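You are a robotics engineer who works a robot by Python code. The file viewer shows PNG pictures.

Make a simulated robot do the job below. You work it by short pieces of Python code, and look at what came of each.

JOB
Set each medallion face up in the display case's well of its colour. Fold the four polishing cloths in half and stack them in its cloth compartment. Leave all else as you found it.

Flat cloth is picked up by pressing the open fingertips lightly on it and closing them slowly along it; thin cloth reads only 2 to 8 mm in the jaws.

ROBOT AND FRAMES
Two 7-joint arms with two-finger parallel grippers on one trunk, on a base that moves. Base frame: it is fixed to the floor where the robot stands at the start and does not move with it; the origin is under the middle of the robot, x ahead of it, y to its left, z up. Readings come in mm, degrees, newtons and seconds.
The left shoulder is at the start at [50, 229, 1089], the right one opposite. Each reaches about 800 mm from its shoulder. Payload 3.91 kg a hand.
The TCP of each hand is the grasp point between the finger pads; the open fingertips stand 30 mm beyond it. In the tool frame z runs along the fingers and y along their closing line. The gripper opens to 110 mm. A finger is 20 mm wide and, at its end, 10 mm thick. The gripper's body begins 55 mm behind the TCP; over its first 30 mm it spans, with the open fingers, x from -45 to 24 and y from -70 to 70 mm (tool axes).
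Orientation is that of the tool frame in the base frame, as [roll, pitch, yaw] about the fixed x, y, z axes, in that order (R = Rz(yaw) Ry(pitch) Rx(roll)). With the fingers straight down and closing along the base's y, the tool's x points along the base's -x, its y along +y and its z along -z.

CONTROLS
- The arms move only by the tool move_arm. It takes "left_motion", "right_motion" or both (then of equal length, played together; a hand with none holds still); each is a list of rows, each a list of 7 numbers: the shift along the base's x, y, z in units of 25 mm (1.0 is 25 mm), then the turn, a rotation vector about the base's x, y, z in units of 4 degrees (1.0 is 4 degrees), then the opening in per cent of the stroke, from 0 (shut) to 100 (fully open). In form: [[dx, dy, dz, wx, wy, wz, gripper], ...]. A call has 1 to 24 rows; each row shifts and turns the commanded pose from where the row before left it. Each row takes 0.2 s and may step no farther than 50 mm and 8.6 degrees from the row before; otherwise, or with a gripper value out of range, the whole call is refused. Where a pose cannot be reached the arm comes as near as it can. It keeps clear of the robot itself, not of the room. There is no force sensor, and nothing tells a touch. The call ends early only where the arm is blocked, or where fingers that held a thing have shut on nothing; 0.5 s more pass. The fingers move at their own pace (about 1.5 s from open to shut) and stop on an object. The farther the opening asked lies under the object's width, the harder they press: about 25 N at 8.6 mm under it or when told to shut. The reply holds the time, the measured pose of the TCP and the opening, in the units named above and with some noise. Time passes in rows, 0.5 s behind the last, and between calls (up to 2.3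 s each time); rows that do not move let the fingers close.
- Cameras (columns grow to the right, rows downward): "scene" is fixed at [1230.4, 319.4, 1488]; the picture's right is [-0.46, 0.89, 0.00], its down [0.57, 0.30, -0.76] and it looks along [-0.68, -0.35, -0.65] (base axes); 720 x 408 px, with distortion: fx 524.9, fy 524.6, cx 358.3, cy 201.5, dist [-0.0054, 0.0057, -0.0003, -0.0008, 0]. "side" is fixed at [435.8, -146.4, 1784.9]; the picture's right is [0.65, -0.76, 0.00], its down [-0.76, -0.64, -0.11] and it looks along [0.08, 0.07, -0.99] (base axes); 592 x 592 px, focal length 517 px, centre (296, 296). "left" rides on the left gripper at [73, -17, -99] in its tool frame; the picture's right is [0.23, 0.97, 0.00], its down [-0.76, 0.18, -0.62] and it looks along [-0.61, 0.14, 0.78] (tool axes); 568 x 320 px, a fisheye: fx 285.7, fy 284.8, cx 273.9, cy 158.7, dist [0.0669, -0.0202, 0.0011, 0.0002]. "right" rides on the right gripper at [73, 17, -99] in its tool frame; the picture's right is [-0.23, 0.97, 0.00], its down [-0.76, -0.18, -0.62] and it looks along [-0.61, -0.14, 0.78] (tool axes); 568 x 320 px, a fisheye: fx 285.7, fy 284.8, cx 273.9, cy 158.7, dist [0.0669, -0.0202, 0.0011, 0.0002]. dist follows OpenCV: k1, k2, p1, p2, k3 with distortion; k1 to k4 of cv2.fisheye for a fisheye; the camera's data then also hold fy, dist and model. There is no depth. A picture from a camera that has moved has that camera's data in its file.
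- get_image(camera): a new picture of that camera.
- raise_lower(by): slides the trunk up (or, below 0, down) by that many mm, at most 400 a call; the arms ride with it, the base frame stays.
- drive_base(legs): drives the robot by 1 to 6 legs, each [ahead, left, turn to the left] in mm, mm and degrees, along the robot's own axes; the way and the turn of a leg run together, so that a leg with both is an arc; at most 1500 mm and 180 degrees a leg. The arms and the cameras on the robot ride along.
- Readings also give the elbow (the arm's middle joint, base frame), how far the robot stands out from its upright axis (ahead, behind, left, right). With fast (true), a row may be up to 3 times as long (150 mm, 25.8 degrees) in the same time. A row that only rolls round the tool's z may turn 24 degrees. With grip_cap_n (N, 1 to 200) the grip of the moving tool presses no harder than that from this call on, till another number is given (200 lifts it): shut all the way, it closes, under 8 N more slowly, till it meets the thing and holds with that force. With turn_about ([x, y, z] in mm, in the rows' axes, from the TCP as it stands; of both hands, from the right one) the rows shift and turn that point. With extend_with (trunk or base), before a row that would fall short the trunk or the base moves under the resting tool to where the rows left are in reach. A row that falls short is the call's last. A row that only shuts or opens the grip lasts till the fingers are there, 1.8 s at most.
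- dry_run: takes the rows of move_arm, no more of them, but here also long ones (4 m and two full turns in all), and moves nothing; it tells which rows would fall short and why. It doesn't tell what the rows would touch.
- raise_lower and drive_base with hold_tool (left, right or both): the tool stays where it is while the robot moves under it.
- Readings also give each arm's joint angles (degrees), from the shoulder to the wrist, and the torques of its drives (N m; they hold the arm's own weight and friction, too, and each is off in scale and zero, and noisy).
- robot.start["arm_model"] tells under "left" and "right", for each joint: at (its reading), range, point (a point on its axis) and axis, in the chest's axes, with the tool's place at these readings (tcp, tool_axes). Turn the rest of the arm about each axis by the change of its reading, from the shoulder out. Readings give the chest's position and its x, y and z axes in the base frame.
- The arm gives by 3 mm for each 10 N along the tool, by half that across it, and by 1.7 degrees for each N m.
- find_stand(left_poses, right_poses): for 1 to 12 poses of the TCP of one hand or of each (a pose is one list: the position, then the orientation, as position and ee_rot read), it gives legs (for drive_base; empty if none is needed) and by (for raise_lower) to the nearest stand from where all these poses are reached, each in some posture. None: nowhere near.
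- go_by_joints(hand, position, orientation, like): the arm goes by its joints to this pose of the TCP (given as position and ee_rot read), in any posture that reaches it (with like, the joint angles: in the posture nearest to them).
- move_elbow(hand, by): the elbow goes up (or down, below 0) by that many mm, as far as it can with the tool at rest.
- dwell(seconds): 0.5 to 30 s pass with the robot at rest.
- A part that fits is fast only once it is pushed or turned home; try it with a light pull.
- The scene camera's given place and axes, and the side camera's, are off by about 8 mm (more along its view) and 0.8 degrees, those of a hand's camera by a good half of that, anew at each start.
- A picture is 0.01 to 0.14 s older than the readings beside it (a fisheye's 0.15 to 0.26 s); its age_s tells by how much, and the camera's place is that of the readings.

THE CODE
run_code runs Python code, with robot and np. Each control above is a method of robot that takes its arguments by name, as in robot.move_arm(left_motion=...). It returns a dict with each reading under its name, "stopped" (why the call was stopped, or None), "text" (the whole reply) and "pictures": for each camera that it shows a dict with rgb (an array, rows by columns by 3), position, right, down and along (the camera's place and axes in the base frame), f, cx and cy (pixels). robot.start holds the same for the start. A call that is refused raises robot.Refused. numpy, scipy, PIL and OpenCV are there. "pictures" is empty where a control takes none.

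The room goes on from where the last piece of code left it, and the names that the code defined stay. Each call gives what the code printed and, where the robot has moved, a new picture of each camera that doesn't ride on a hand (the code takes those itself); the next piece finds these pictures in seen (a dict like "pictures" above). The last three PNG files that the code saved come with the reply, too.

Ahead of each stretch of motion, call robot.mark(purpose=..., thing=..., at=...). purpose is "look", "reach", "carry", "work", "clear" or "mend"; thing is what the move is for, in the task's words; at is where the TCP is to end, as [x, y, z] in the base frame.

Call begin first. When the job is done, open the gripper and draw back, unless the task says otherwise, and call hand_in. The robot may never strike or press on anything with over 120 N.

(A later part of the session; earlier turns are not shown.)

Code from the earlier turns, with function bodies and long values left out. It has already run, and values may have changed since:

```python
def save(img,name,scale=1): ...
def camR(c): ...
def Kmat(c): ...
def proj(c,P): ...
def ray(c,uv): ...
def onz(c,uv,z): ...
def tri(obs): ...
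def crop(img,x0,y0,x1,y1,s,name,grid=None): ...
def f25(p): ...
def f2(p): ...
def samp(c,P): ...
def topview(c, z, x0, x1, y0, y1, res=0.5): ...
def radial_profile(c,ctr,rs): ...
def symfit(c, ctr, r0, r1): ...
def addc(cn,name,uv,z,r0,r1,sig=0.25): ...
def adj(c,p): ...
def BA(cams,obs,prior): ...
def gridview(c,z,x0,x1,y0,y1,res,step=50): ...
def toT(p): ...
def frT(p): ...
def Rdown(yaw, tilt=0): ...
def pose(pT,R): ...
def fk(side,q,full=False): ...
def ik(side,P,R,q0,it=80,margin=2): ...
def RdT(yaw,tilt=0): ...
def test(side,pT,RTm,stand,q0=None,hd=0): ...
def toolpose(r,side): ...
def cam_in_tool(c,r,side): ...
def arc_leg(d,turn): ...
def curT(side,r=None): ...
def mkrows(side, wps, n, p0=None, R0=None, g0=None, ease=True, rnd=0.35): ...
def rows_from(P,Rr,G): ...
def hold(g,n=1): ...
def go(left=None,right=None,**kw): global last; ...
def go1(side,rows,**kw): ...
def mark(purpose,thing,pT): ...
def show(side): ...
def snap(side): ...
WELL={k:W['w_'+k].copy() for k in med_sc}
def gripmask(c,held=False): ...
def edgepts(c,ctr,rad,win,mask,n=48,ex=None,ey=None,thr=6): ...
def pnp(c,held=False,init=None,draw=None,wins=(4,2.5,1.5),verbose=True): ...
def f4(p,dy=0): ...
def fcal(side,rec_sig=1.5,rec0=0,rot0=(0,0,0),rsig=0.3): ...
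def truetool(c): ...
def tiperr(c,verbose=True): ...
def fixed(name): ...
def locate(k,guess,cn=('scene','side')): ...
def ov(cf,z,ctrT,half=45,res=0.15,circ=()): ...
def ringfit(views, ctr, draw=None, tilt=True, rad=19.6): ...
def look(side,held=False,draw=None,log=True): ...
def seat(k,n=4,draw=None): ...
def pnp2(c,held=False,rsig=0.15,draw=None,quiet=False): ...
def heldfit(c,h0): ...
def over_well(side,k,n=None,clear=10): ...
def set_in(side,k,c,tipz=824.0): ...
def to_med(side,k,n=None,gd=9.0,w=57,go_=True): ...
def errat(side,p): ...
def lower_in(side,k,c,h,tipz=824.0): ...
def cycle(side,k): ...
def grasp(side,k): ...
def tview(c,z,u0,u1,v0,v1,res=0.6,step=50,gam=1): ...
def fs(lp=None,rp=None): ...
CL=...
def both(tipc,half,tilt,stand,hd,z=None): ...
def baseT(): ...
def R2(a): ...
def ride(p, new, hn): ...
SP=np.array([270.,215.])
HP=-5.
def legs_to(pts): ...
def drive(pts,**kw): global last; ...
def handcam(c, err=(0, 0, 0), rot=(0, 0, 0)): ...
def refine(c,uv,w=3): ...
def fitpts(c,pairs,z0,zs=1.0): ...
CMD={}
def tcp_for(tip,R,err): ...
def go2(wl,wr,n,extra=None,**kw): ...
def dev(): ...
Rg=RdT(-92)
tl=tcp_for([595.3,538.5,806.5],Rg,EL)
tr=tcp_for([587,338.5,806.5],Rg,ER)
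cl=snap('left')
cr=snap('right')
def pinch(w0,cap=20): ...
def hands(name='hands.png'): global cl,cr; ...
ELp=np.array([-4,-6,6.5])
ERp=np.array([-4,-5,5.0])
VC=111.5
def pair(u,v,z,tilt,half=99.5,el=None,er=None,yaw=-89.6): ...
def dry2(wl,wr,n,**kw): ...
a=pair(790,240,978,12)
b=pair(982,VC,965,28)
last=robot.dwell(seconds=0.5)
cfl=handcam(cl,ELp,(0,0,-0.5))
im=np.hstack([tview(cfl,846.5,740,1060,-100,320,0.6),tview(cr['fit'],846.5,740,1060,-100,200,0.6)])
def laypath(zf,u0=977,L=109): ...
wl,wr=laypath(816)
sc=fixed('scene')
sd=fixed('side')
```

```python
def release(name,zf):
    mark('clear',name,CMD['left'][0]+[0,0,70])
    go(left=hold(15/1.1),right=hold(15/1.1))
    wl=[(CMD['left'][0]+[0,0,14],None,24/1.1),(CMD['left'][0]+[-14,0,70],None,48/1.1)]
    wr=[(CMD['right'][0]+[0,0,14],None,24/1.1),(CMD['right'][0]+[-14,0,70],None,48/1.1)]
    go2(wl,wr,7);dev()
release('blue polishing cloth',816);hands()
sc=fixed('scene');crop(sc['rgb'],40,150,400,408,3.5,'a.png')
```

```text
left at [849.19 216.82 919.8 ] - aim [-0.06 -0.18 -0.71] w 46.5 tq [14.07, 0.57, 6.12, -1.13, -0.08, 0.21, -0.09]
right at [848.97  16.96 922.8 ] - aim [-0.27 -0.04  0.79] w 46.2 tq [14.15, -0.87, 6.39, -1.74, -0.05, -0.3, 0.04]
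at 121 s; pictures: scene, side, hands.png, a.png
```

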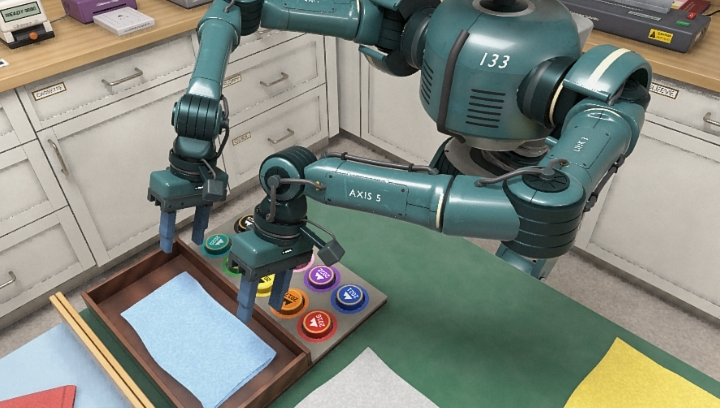

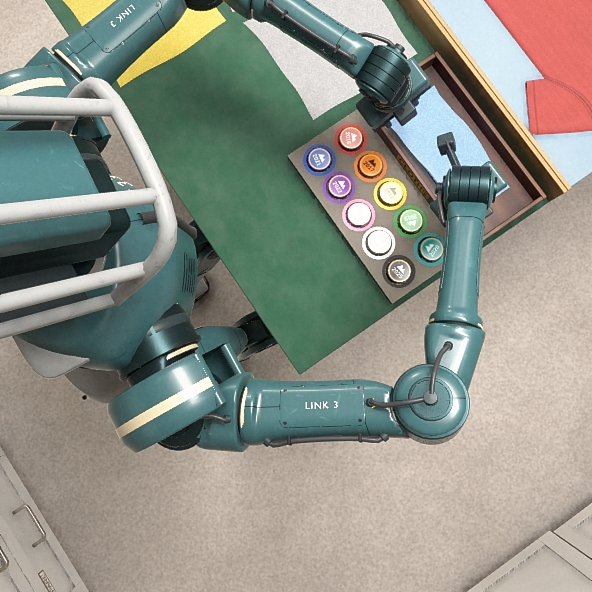

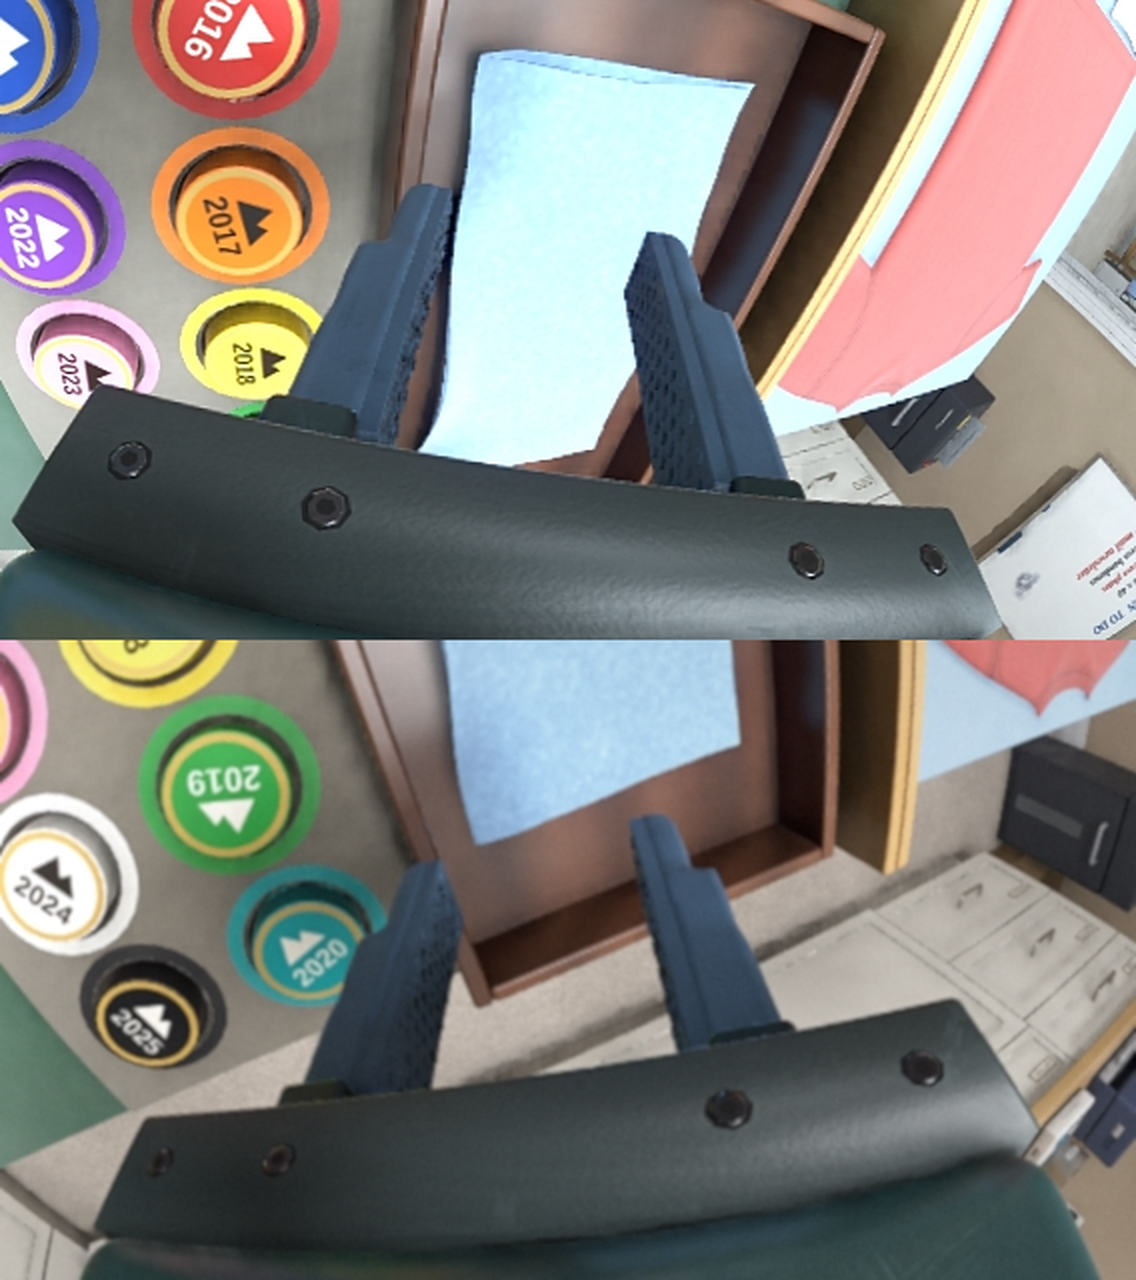

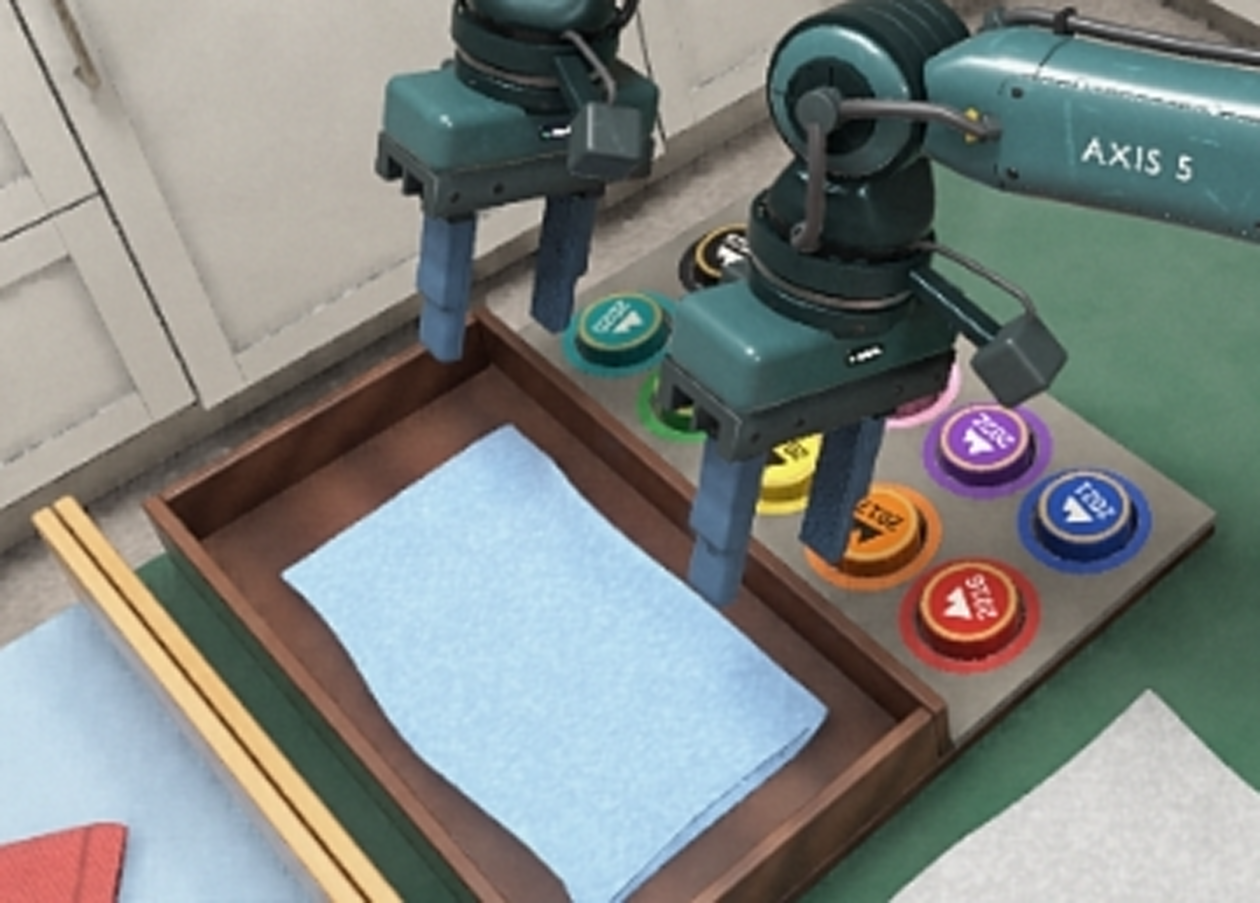

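```python
save(tview(sc,819,800,1030,-90,320,0.4,step=50),'b.png')
def goto_cloth(name,tipl,tipr,yaw,base,hd,el,er,via=None,n=7):
    Rg=RdT(yaw);tl=tcp_for(list(tipl)+[885],Rg,el);tr=tcp_for(list(tipr)+[885],Rg,er)
    pl,dy=ride(tl,np.array(base),hd);pr,_=ride(tr,np.array(base),hd);R=RdT(yaw+dy)
    wl=[(pl,R,48/1.1)];wr=[(pr,R,48/1.1)];d=dry2(wl,wr,n);print(d,pl,pr);assert 'every row' in d
    mark('reach',name,tl)
    go2(wl,wr,n);drive((via or [])+[(base,hd)]);CMD.clear();show('left');show('right')
goto_cloth('grey polishing cloth',(870,540),(869,340),-89.6,(270,410),2,np.array([-3,-6,6.3]),np.array([-3,-5,5]))
hands()
```

```text
every row is in reach [885.45 277.91 908.7 ] [860.03  78.52 910.  ]
legs [[-5.4, 193.8, 7.0]] stopped: None base (array([268.51, 404.81]), np.float64(2.383912669827895)) t 125.7
left T [871.02 544.84 908.3 ] rot [  0.    -0.16 -89.08] w 46.5 q [90.9, 13.3, -89.7, 50.5, 90.4, -90.7, -54.2] tq [16.1, 0.19, 4.52, -0.51, 0.04, -0.1, 0.1]
right T [871.29 343.97 911.  ] rot [ -0.08  -0.08 -89.18] w 46.2 q [98.9, 9.3, -107.6, 50.9, -73.0, 83.3, -49.1] tq [15.62, 0.03, 4.86, -1.4, 0.13, -0.19, 0.01]
at 126 s; pictures: scene, side, b.png, hands.png
```

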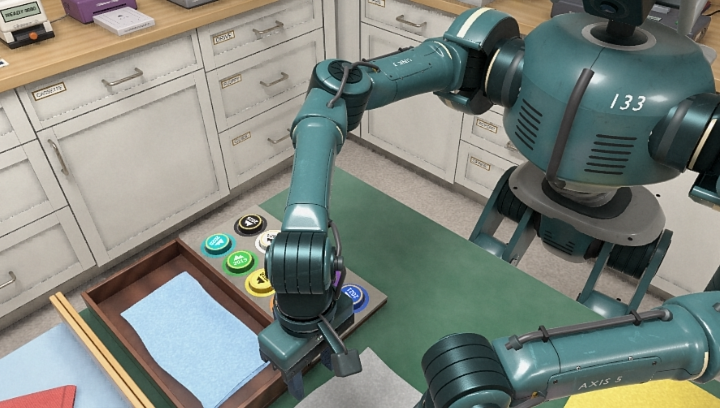

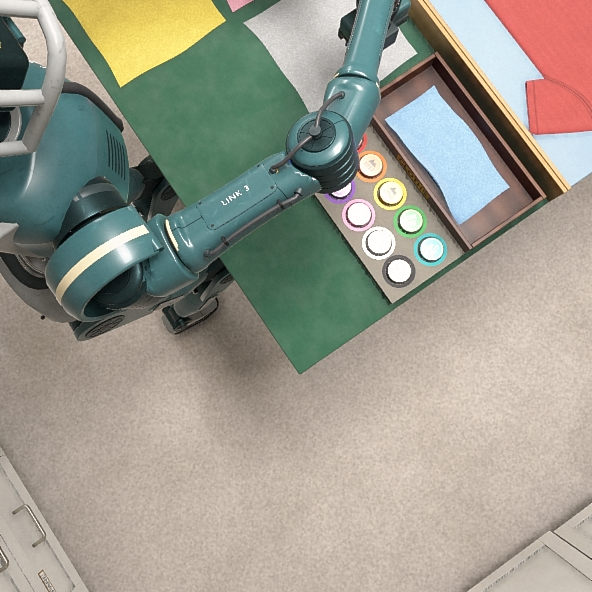

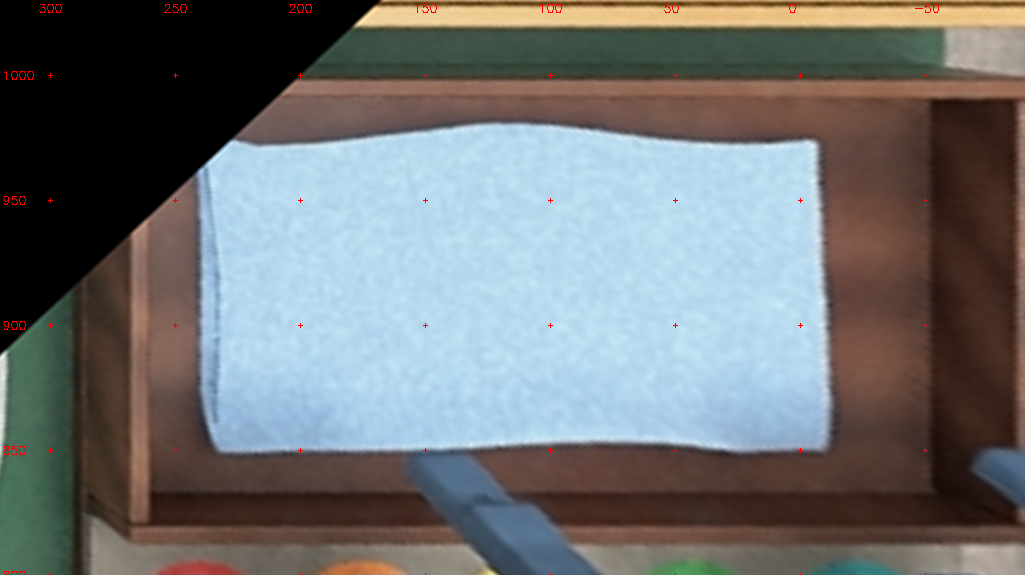

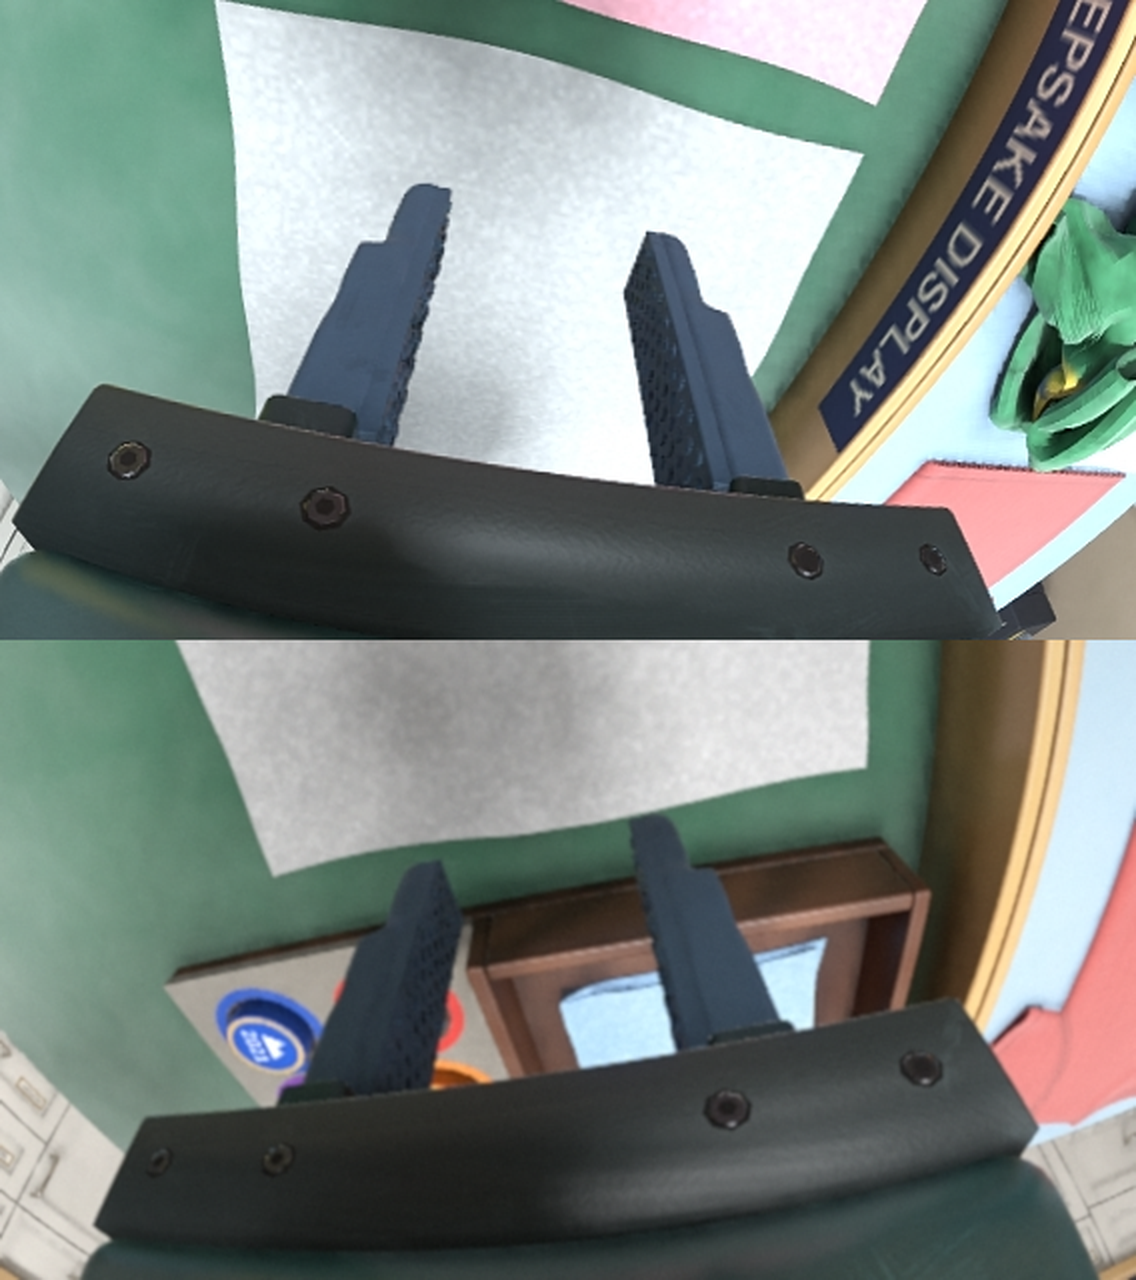

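```python
xl=fitpts(cl,[(f2((216,0)),CL['grey'][3]),(f2((864,154)),CL['grey'][2]),(f2((877,105)),CL['pink'][1])],6.4,1.5)
xr=fitpts(cr,[(f2((273,877-640)),CL['grey'][0]),(f2((867,768-640)),CL['grey'][1]),(f2((265,1042-640)),toT(WELL['blue'])+[0,0,8.3])],4.8,1.5)
save(np.hstack([tview(cl['fit'],807.3,700,1040,280,640,0.55),tview(cr['fit'],807.3,700,1040,220,580,0.55)]),'a.png')
```

```text
left err [-2.18 -6.79  6.78  0.01 -0.09 -0.95] res [-0.09 -0.69 -0.19 -0.15 -0.01  0.92]
right err [-3.48 -5.86  3.59 -0.09  0.13 -0.39] res [ 0.18 -1.41 -0.59  0.22  0.35  1.27]
at 126 s; pictures: a.png
```

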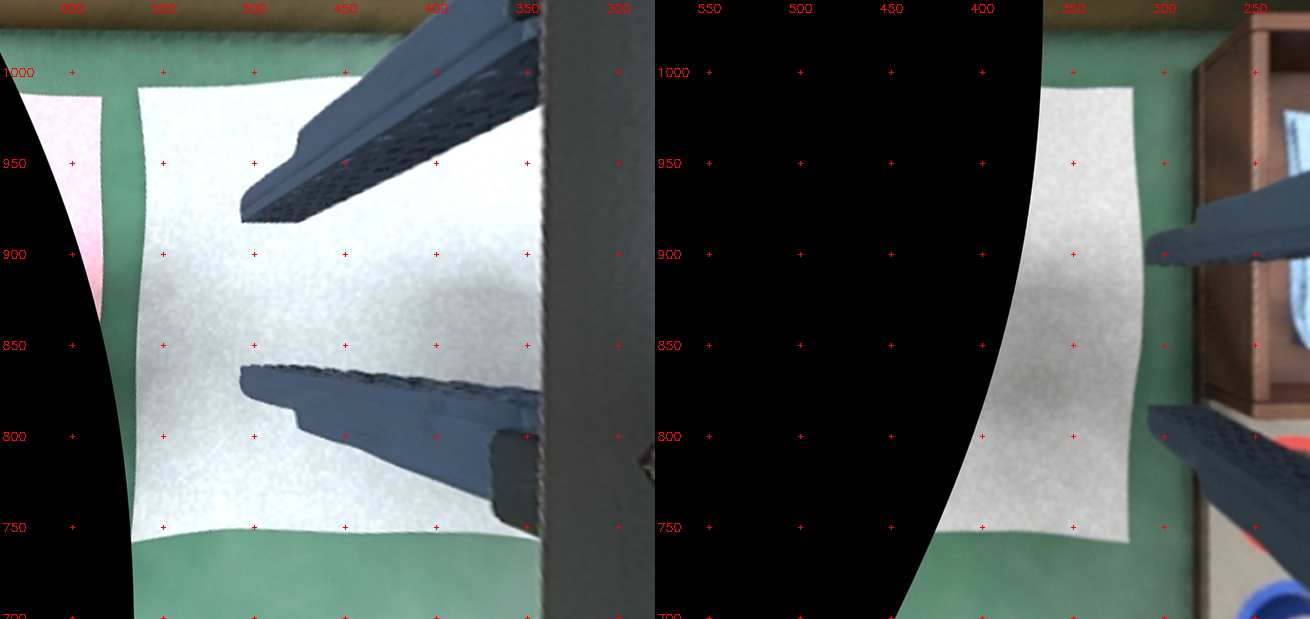

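```python
def press_on(name,tipl,tipr,yaw,el,er,z=806.5):
    global tl,tr,Rg
    Rg=RdT(yaw);tl=tcp_for(list(tipl)+[z],Rg,el);tr=tcp_for(list(tipr)+[z],Rg,er)
    mark('reach',name,tl)
    go2([(tl+[0,0,20],Rg,48/1.1),(tl,None,None)],[(tr+[0,0,20],Rg,48/1.1),(tr,None,None)],8);dev()
EL=np.array([-2.2,-6.8,6.3]);ER=np.array([-3.5,-5.8,4.5])
press_on('grey polishing cloth',(869.7,539.5),(868.3,339.5),-89.8,EL,ER)
hands()
```

```text
left at [871.02 546.7  830.4 ] - aim [-0.88  0.4   0.2 ] w 46.5 tq [16.11, 0.36, 4.63, 0.75, 0.02, 0.09, 0.0]
right at [871.38 346.28 833.6 ] - aim [-0.42  0.98  1.6 ] w 46.2 tq [14.28, -0.28, 3.9, -1.09, 0.16, -0.18, 0.05]
at 128 s; pictures: scene, side, hands.png
```

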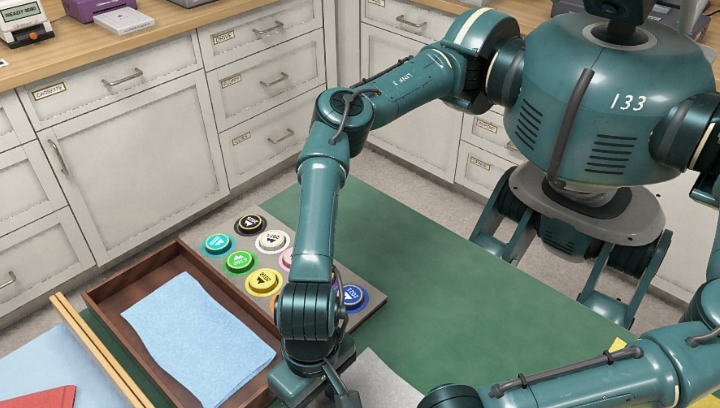

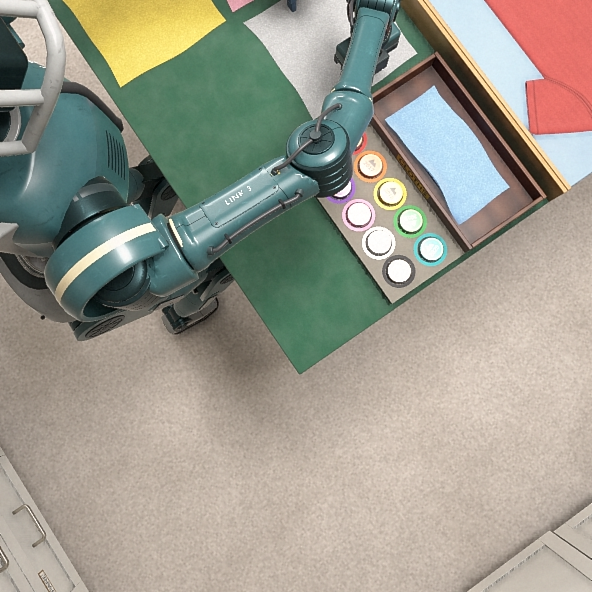

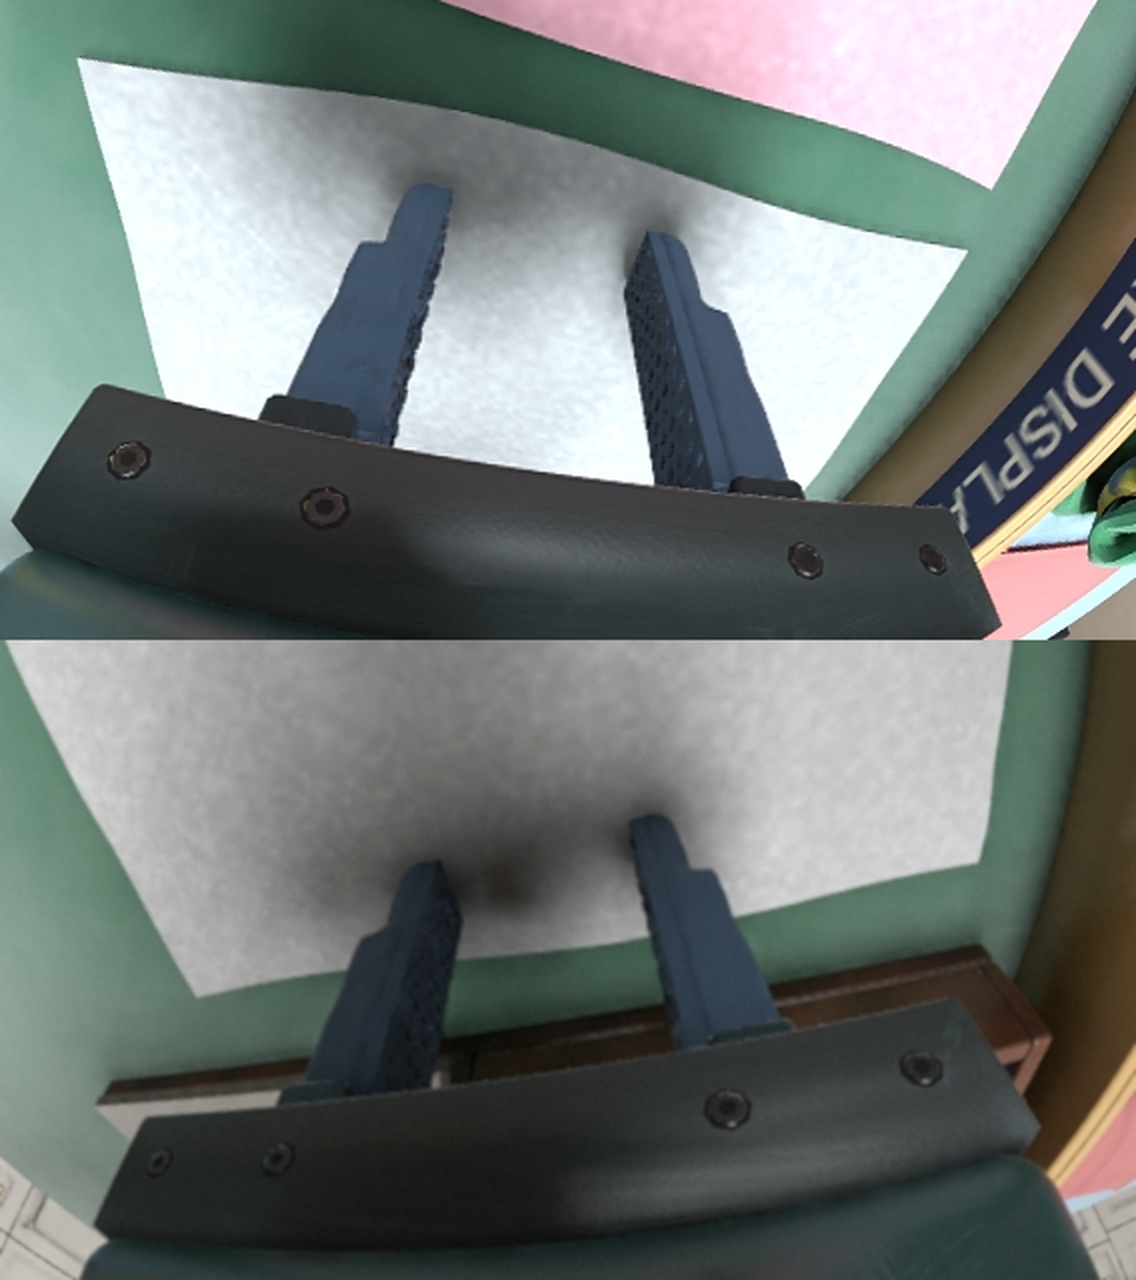

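```python
def nudge(dl,dr):
    global tl,tr
    tl=tl+[0,0,dl];tr=tr+[0,0,dr]
    go2([(tl,None,None)],[(tr,None,None)],1);dev()
nudge(-2.2,0)
```

```text
left at [871.67 546.98 829.4 ] - aim [-0.23  0.68  1.4 ] w 46.5 tq [14.58, -0.37, 4.0, 0.15, 0.0, 0.17, -0.06]
right at [871.38 346.28 833.7 ] - aim [-0.42  0.98  1.7 ] w 46.2 tq [13.98, -0.63, 3.84, -1.28, 0.1, -0.21, 0.01]
at 128 s; pictures: scene, side
```

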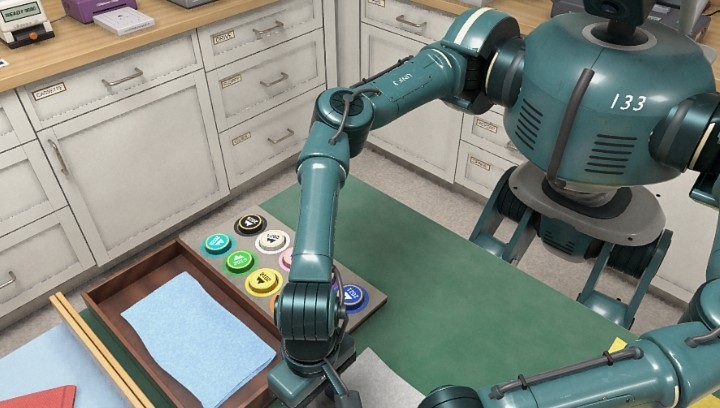

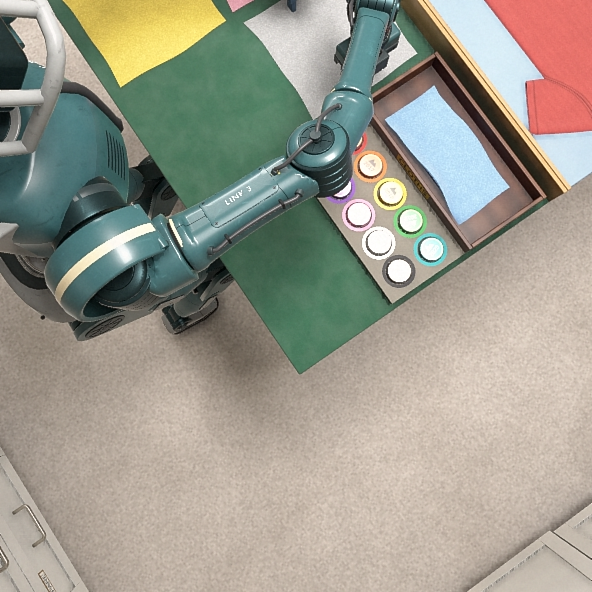

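```python
mark('work','grey polishing cloth',tl)
pinch(46);hands('a.png')
print('left corners',toT(onz(handcam(cl,EL,(0,0,-0.5)),[f2((78,57)),f2((967,251))],807.3)))
assert all(1.5<last[s+'_grip_width']<9 for s in('left','right'))
```

```text
took 4.199999999999989
left at [871.77 547.01 829.2 ] - aim [-0.13  0.71  1.2 ] w 2.6 tq [14.62, 0.32, 3.77, 0.63, 0.18, -0.17, 0.07]
right at [871.79 346.29 833.6 ] - aim [-0.01  0.99  1.6 ] w 2.6 tq [13.4, -0.66, 3.76, -1.07, 0.15, -0.2, 0.02]
left corners [[747.04 571.77 807.3 ]
 [986.04 569.65 807.3 ]]
at 132 s; pictures: scene, side, a.png
```

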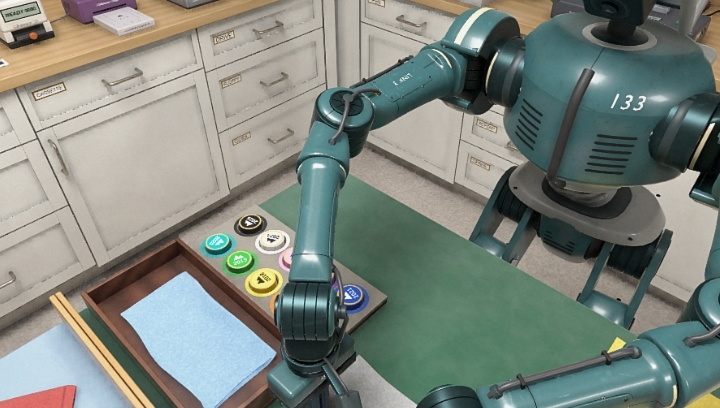

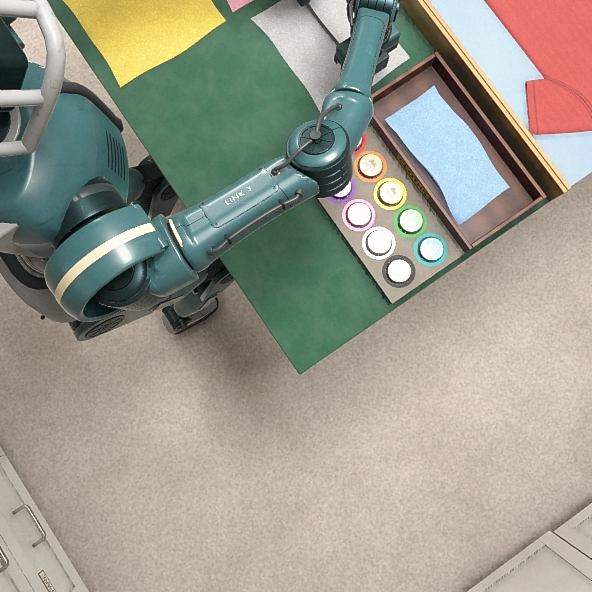

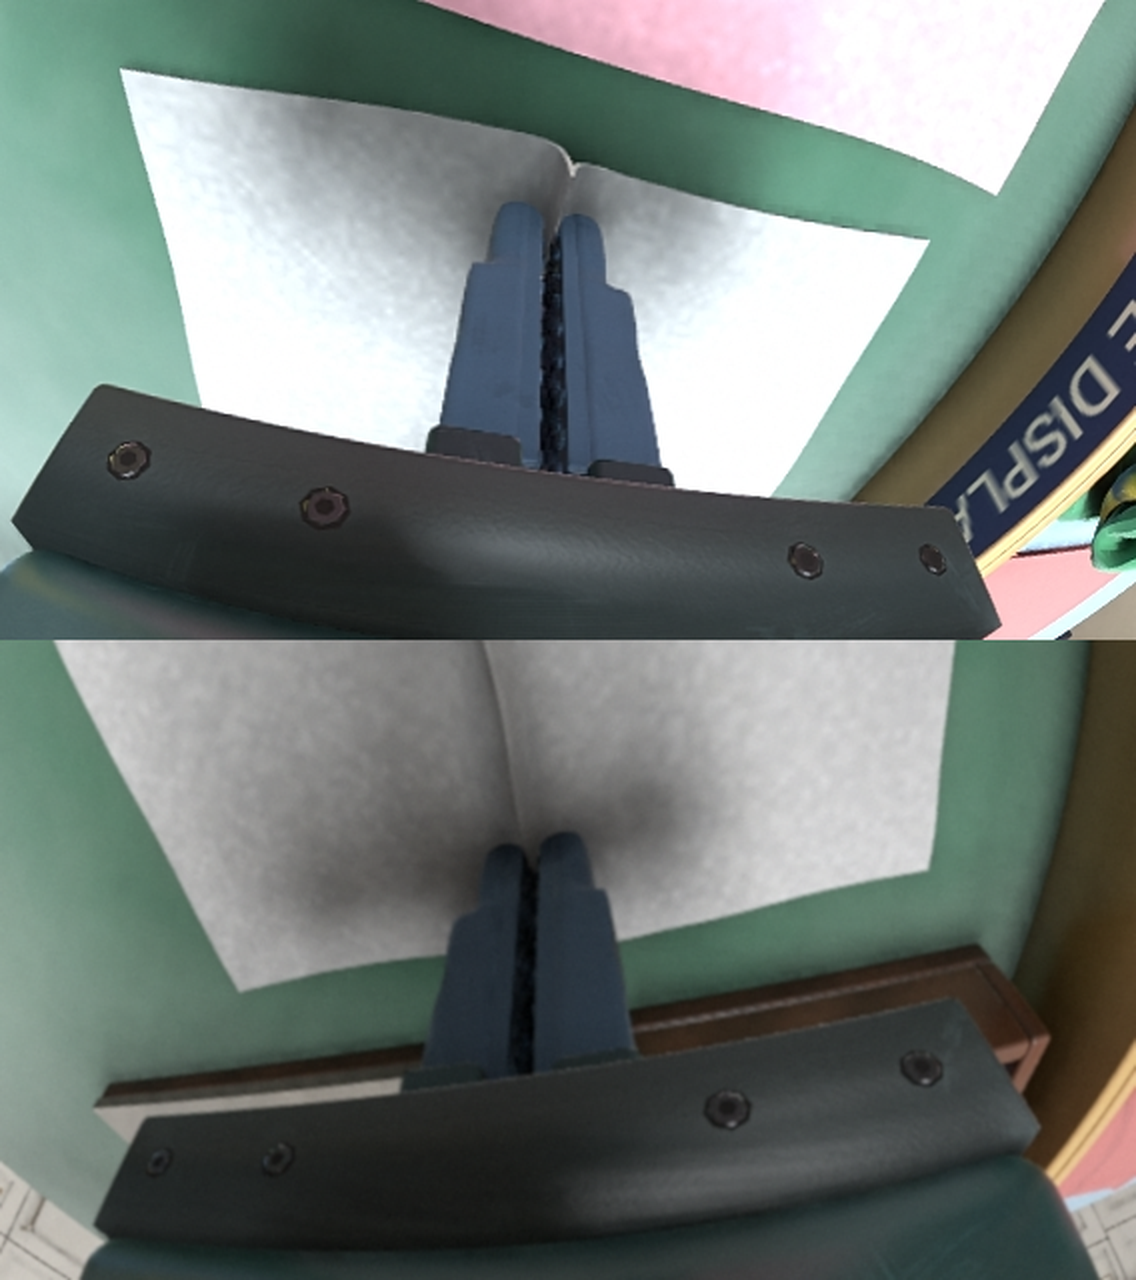

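```python
def lift(name,h=168,du=0):
    mark('work',name,tl+[du,0,h])
    go2([(tl+[0,0,110],None,0),(tl+[du,0,h],None,0)],[(tr+[0,0,110],None,0),(tr+[du,0,h],None,0)],11);dev();hands('a.png')
    assert all(1.5<last[s+'_grip_width']<9 for s in('left','right'))
lift('grey polishing cloth')
mark('carry','grey polishing cloth',pair(978,VC,965,28)[0][0])
drive([(SP,HP)]);CMD.clear();dev()
sc=fixed('scene');crop(sc['rgb'],40,150,400,408,3.5,'b.png')
```

```text
left at [871.82 546.82 996.  ] - aim [-0.08  0.52 -0.  ] w 2.6 tq [16.24, 0.23, 3.74, -0.57, 0.02, -0.18, -0.05]
right at [871.7  346.26 999.2 ] - aim [-0.1   0.96 -0.8 ] w 2.6 tq [15.35, -0.32, 4.38, -2.01, 0.05, -0.12, 0.01]
legs [[5.5, -190.6, -7.4]] stopped: None base (array([270.46, 216.33]), np.float64(-4.725653315897327)) t 138.3
left at [886.46 281.77 995.5 ] - aim None w 2.6 tq [15.72, 0.47, 4.23, -0.51, 0.05, -0.13, -0.02]
right at [861.55  82.72 999.8 ] - aim None w 2.6 tq [15.61, 0.58, 4.44, -1.78, 0.1, -0.13, 0.05]
at 139 s; pictures: scene, side, a.png, b.png
```

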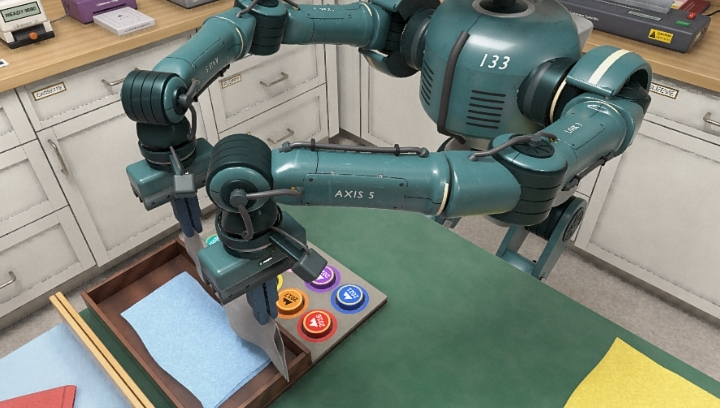

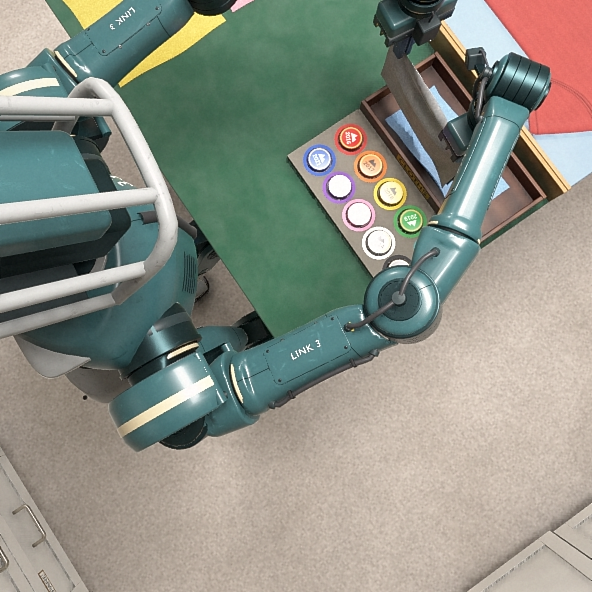

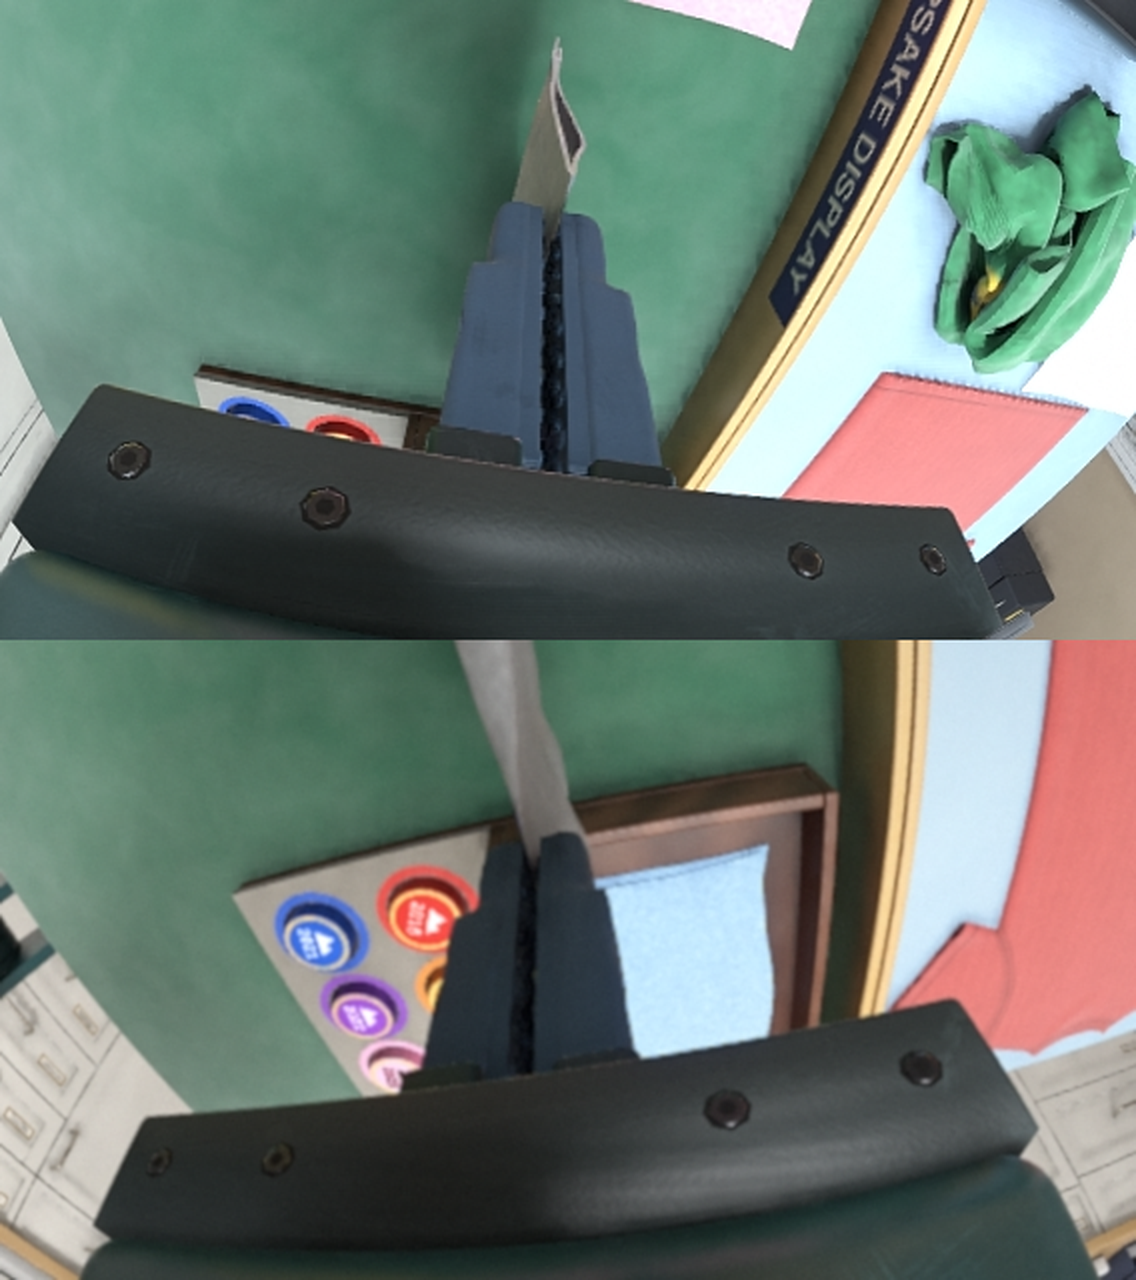

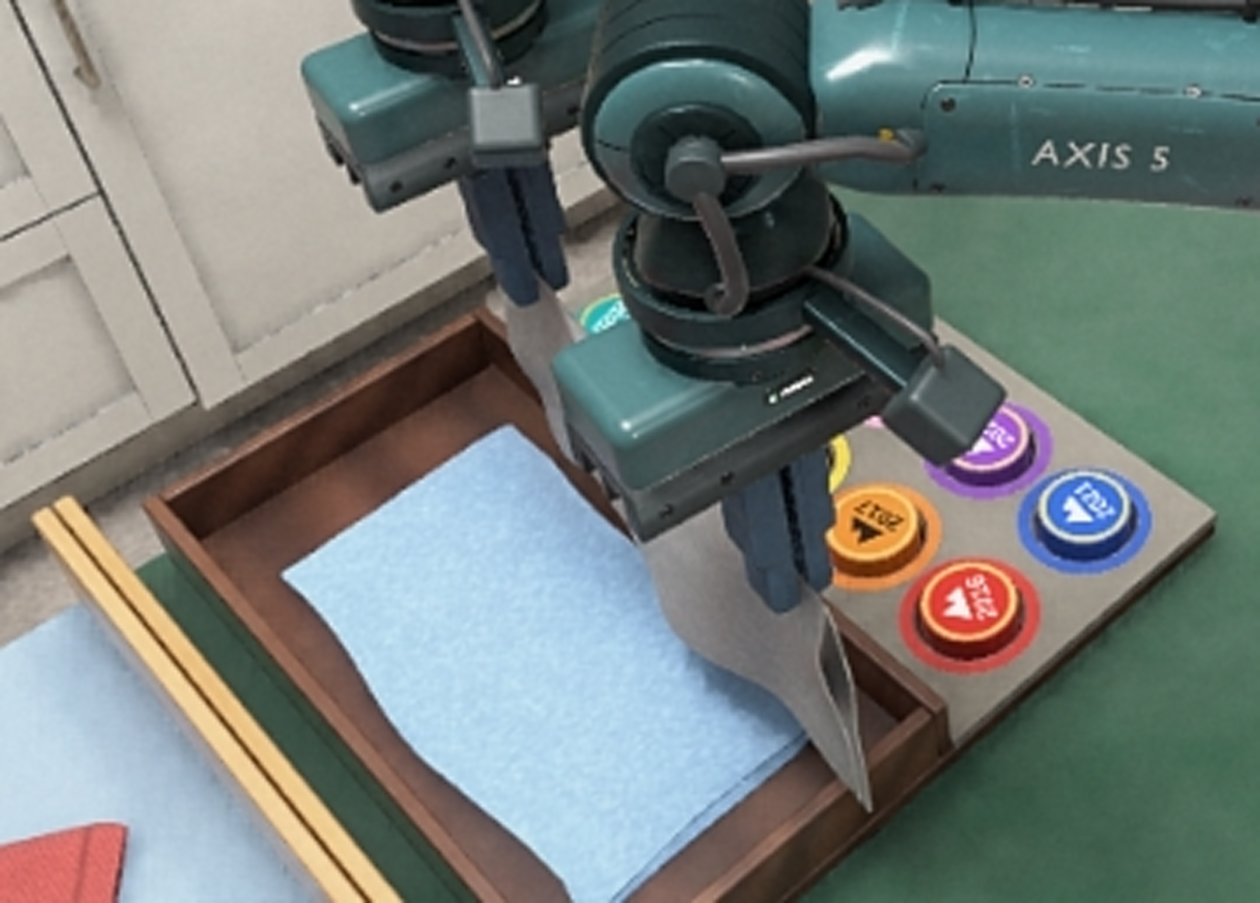

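```python
def place(name,zf,n0=9):
    b=pair(978,VC,965,28);d=dry2([b[0]],[b[1]],n0);assert 'every row' in d,d
    wl,wr=laypath(zf);mark('carry',name,wl[-1][0])
    go2([b[0]],[b[1]],n0);dev();hands('a.png')
    assert all(1.5<last[s+'_grip_width']<9 for s in('left','right'))
    go2(wl,wr,18,rnd=0.5);dev();hands()
    global sc;sc=fixed('scene');crop(sc['rgb'],40,150,400,408,3.5,'b.png')
ELp=np.array([-4,-6,7.0])
place('grey polishing cloth',819.5)
```

```text
left at [968.39 217.32 984.8 ] - aim [0.47 0.32 0.31] w 2.3 tq [15.89, 1.05, 3.87, -0.11, -0.13, 0.42, 0.02]
right at [967.27  16.6  986.1 ] - aim [-0.64 -0.4  -0.39] w 2.3 tq [16.39, 0.06, 4.21, -1.57, -0.15, -0.58, 0.08]
left at [864.03 217.15 853.8 ] - aim [0.78 0.15 0.29] w 2.3 tq [14.7, 0.05, 5.39, -0.42, -0.17, -0.05, 0.06]
right at [862.93  16.74 855.4 ] - aim [-0.32 -0.26 -0.11] w 2.6 tq [14.67, -0.36, 5.92, -1.44, -0.02, -0.33, -0.01]
at 146 s; pictures: scene, side, a.png, hands.png, b.png
```

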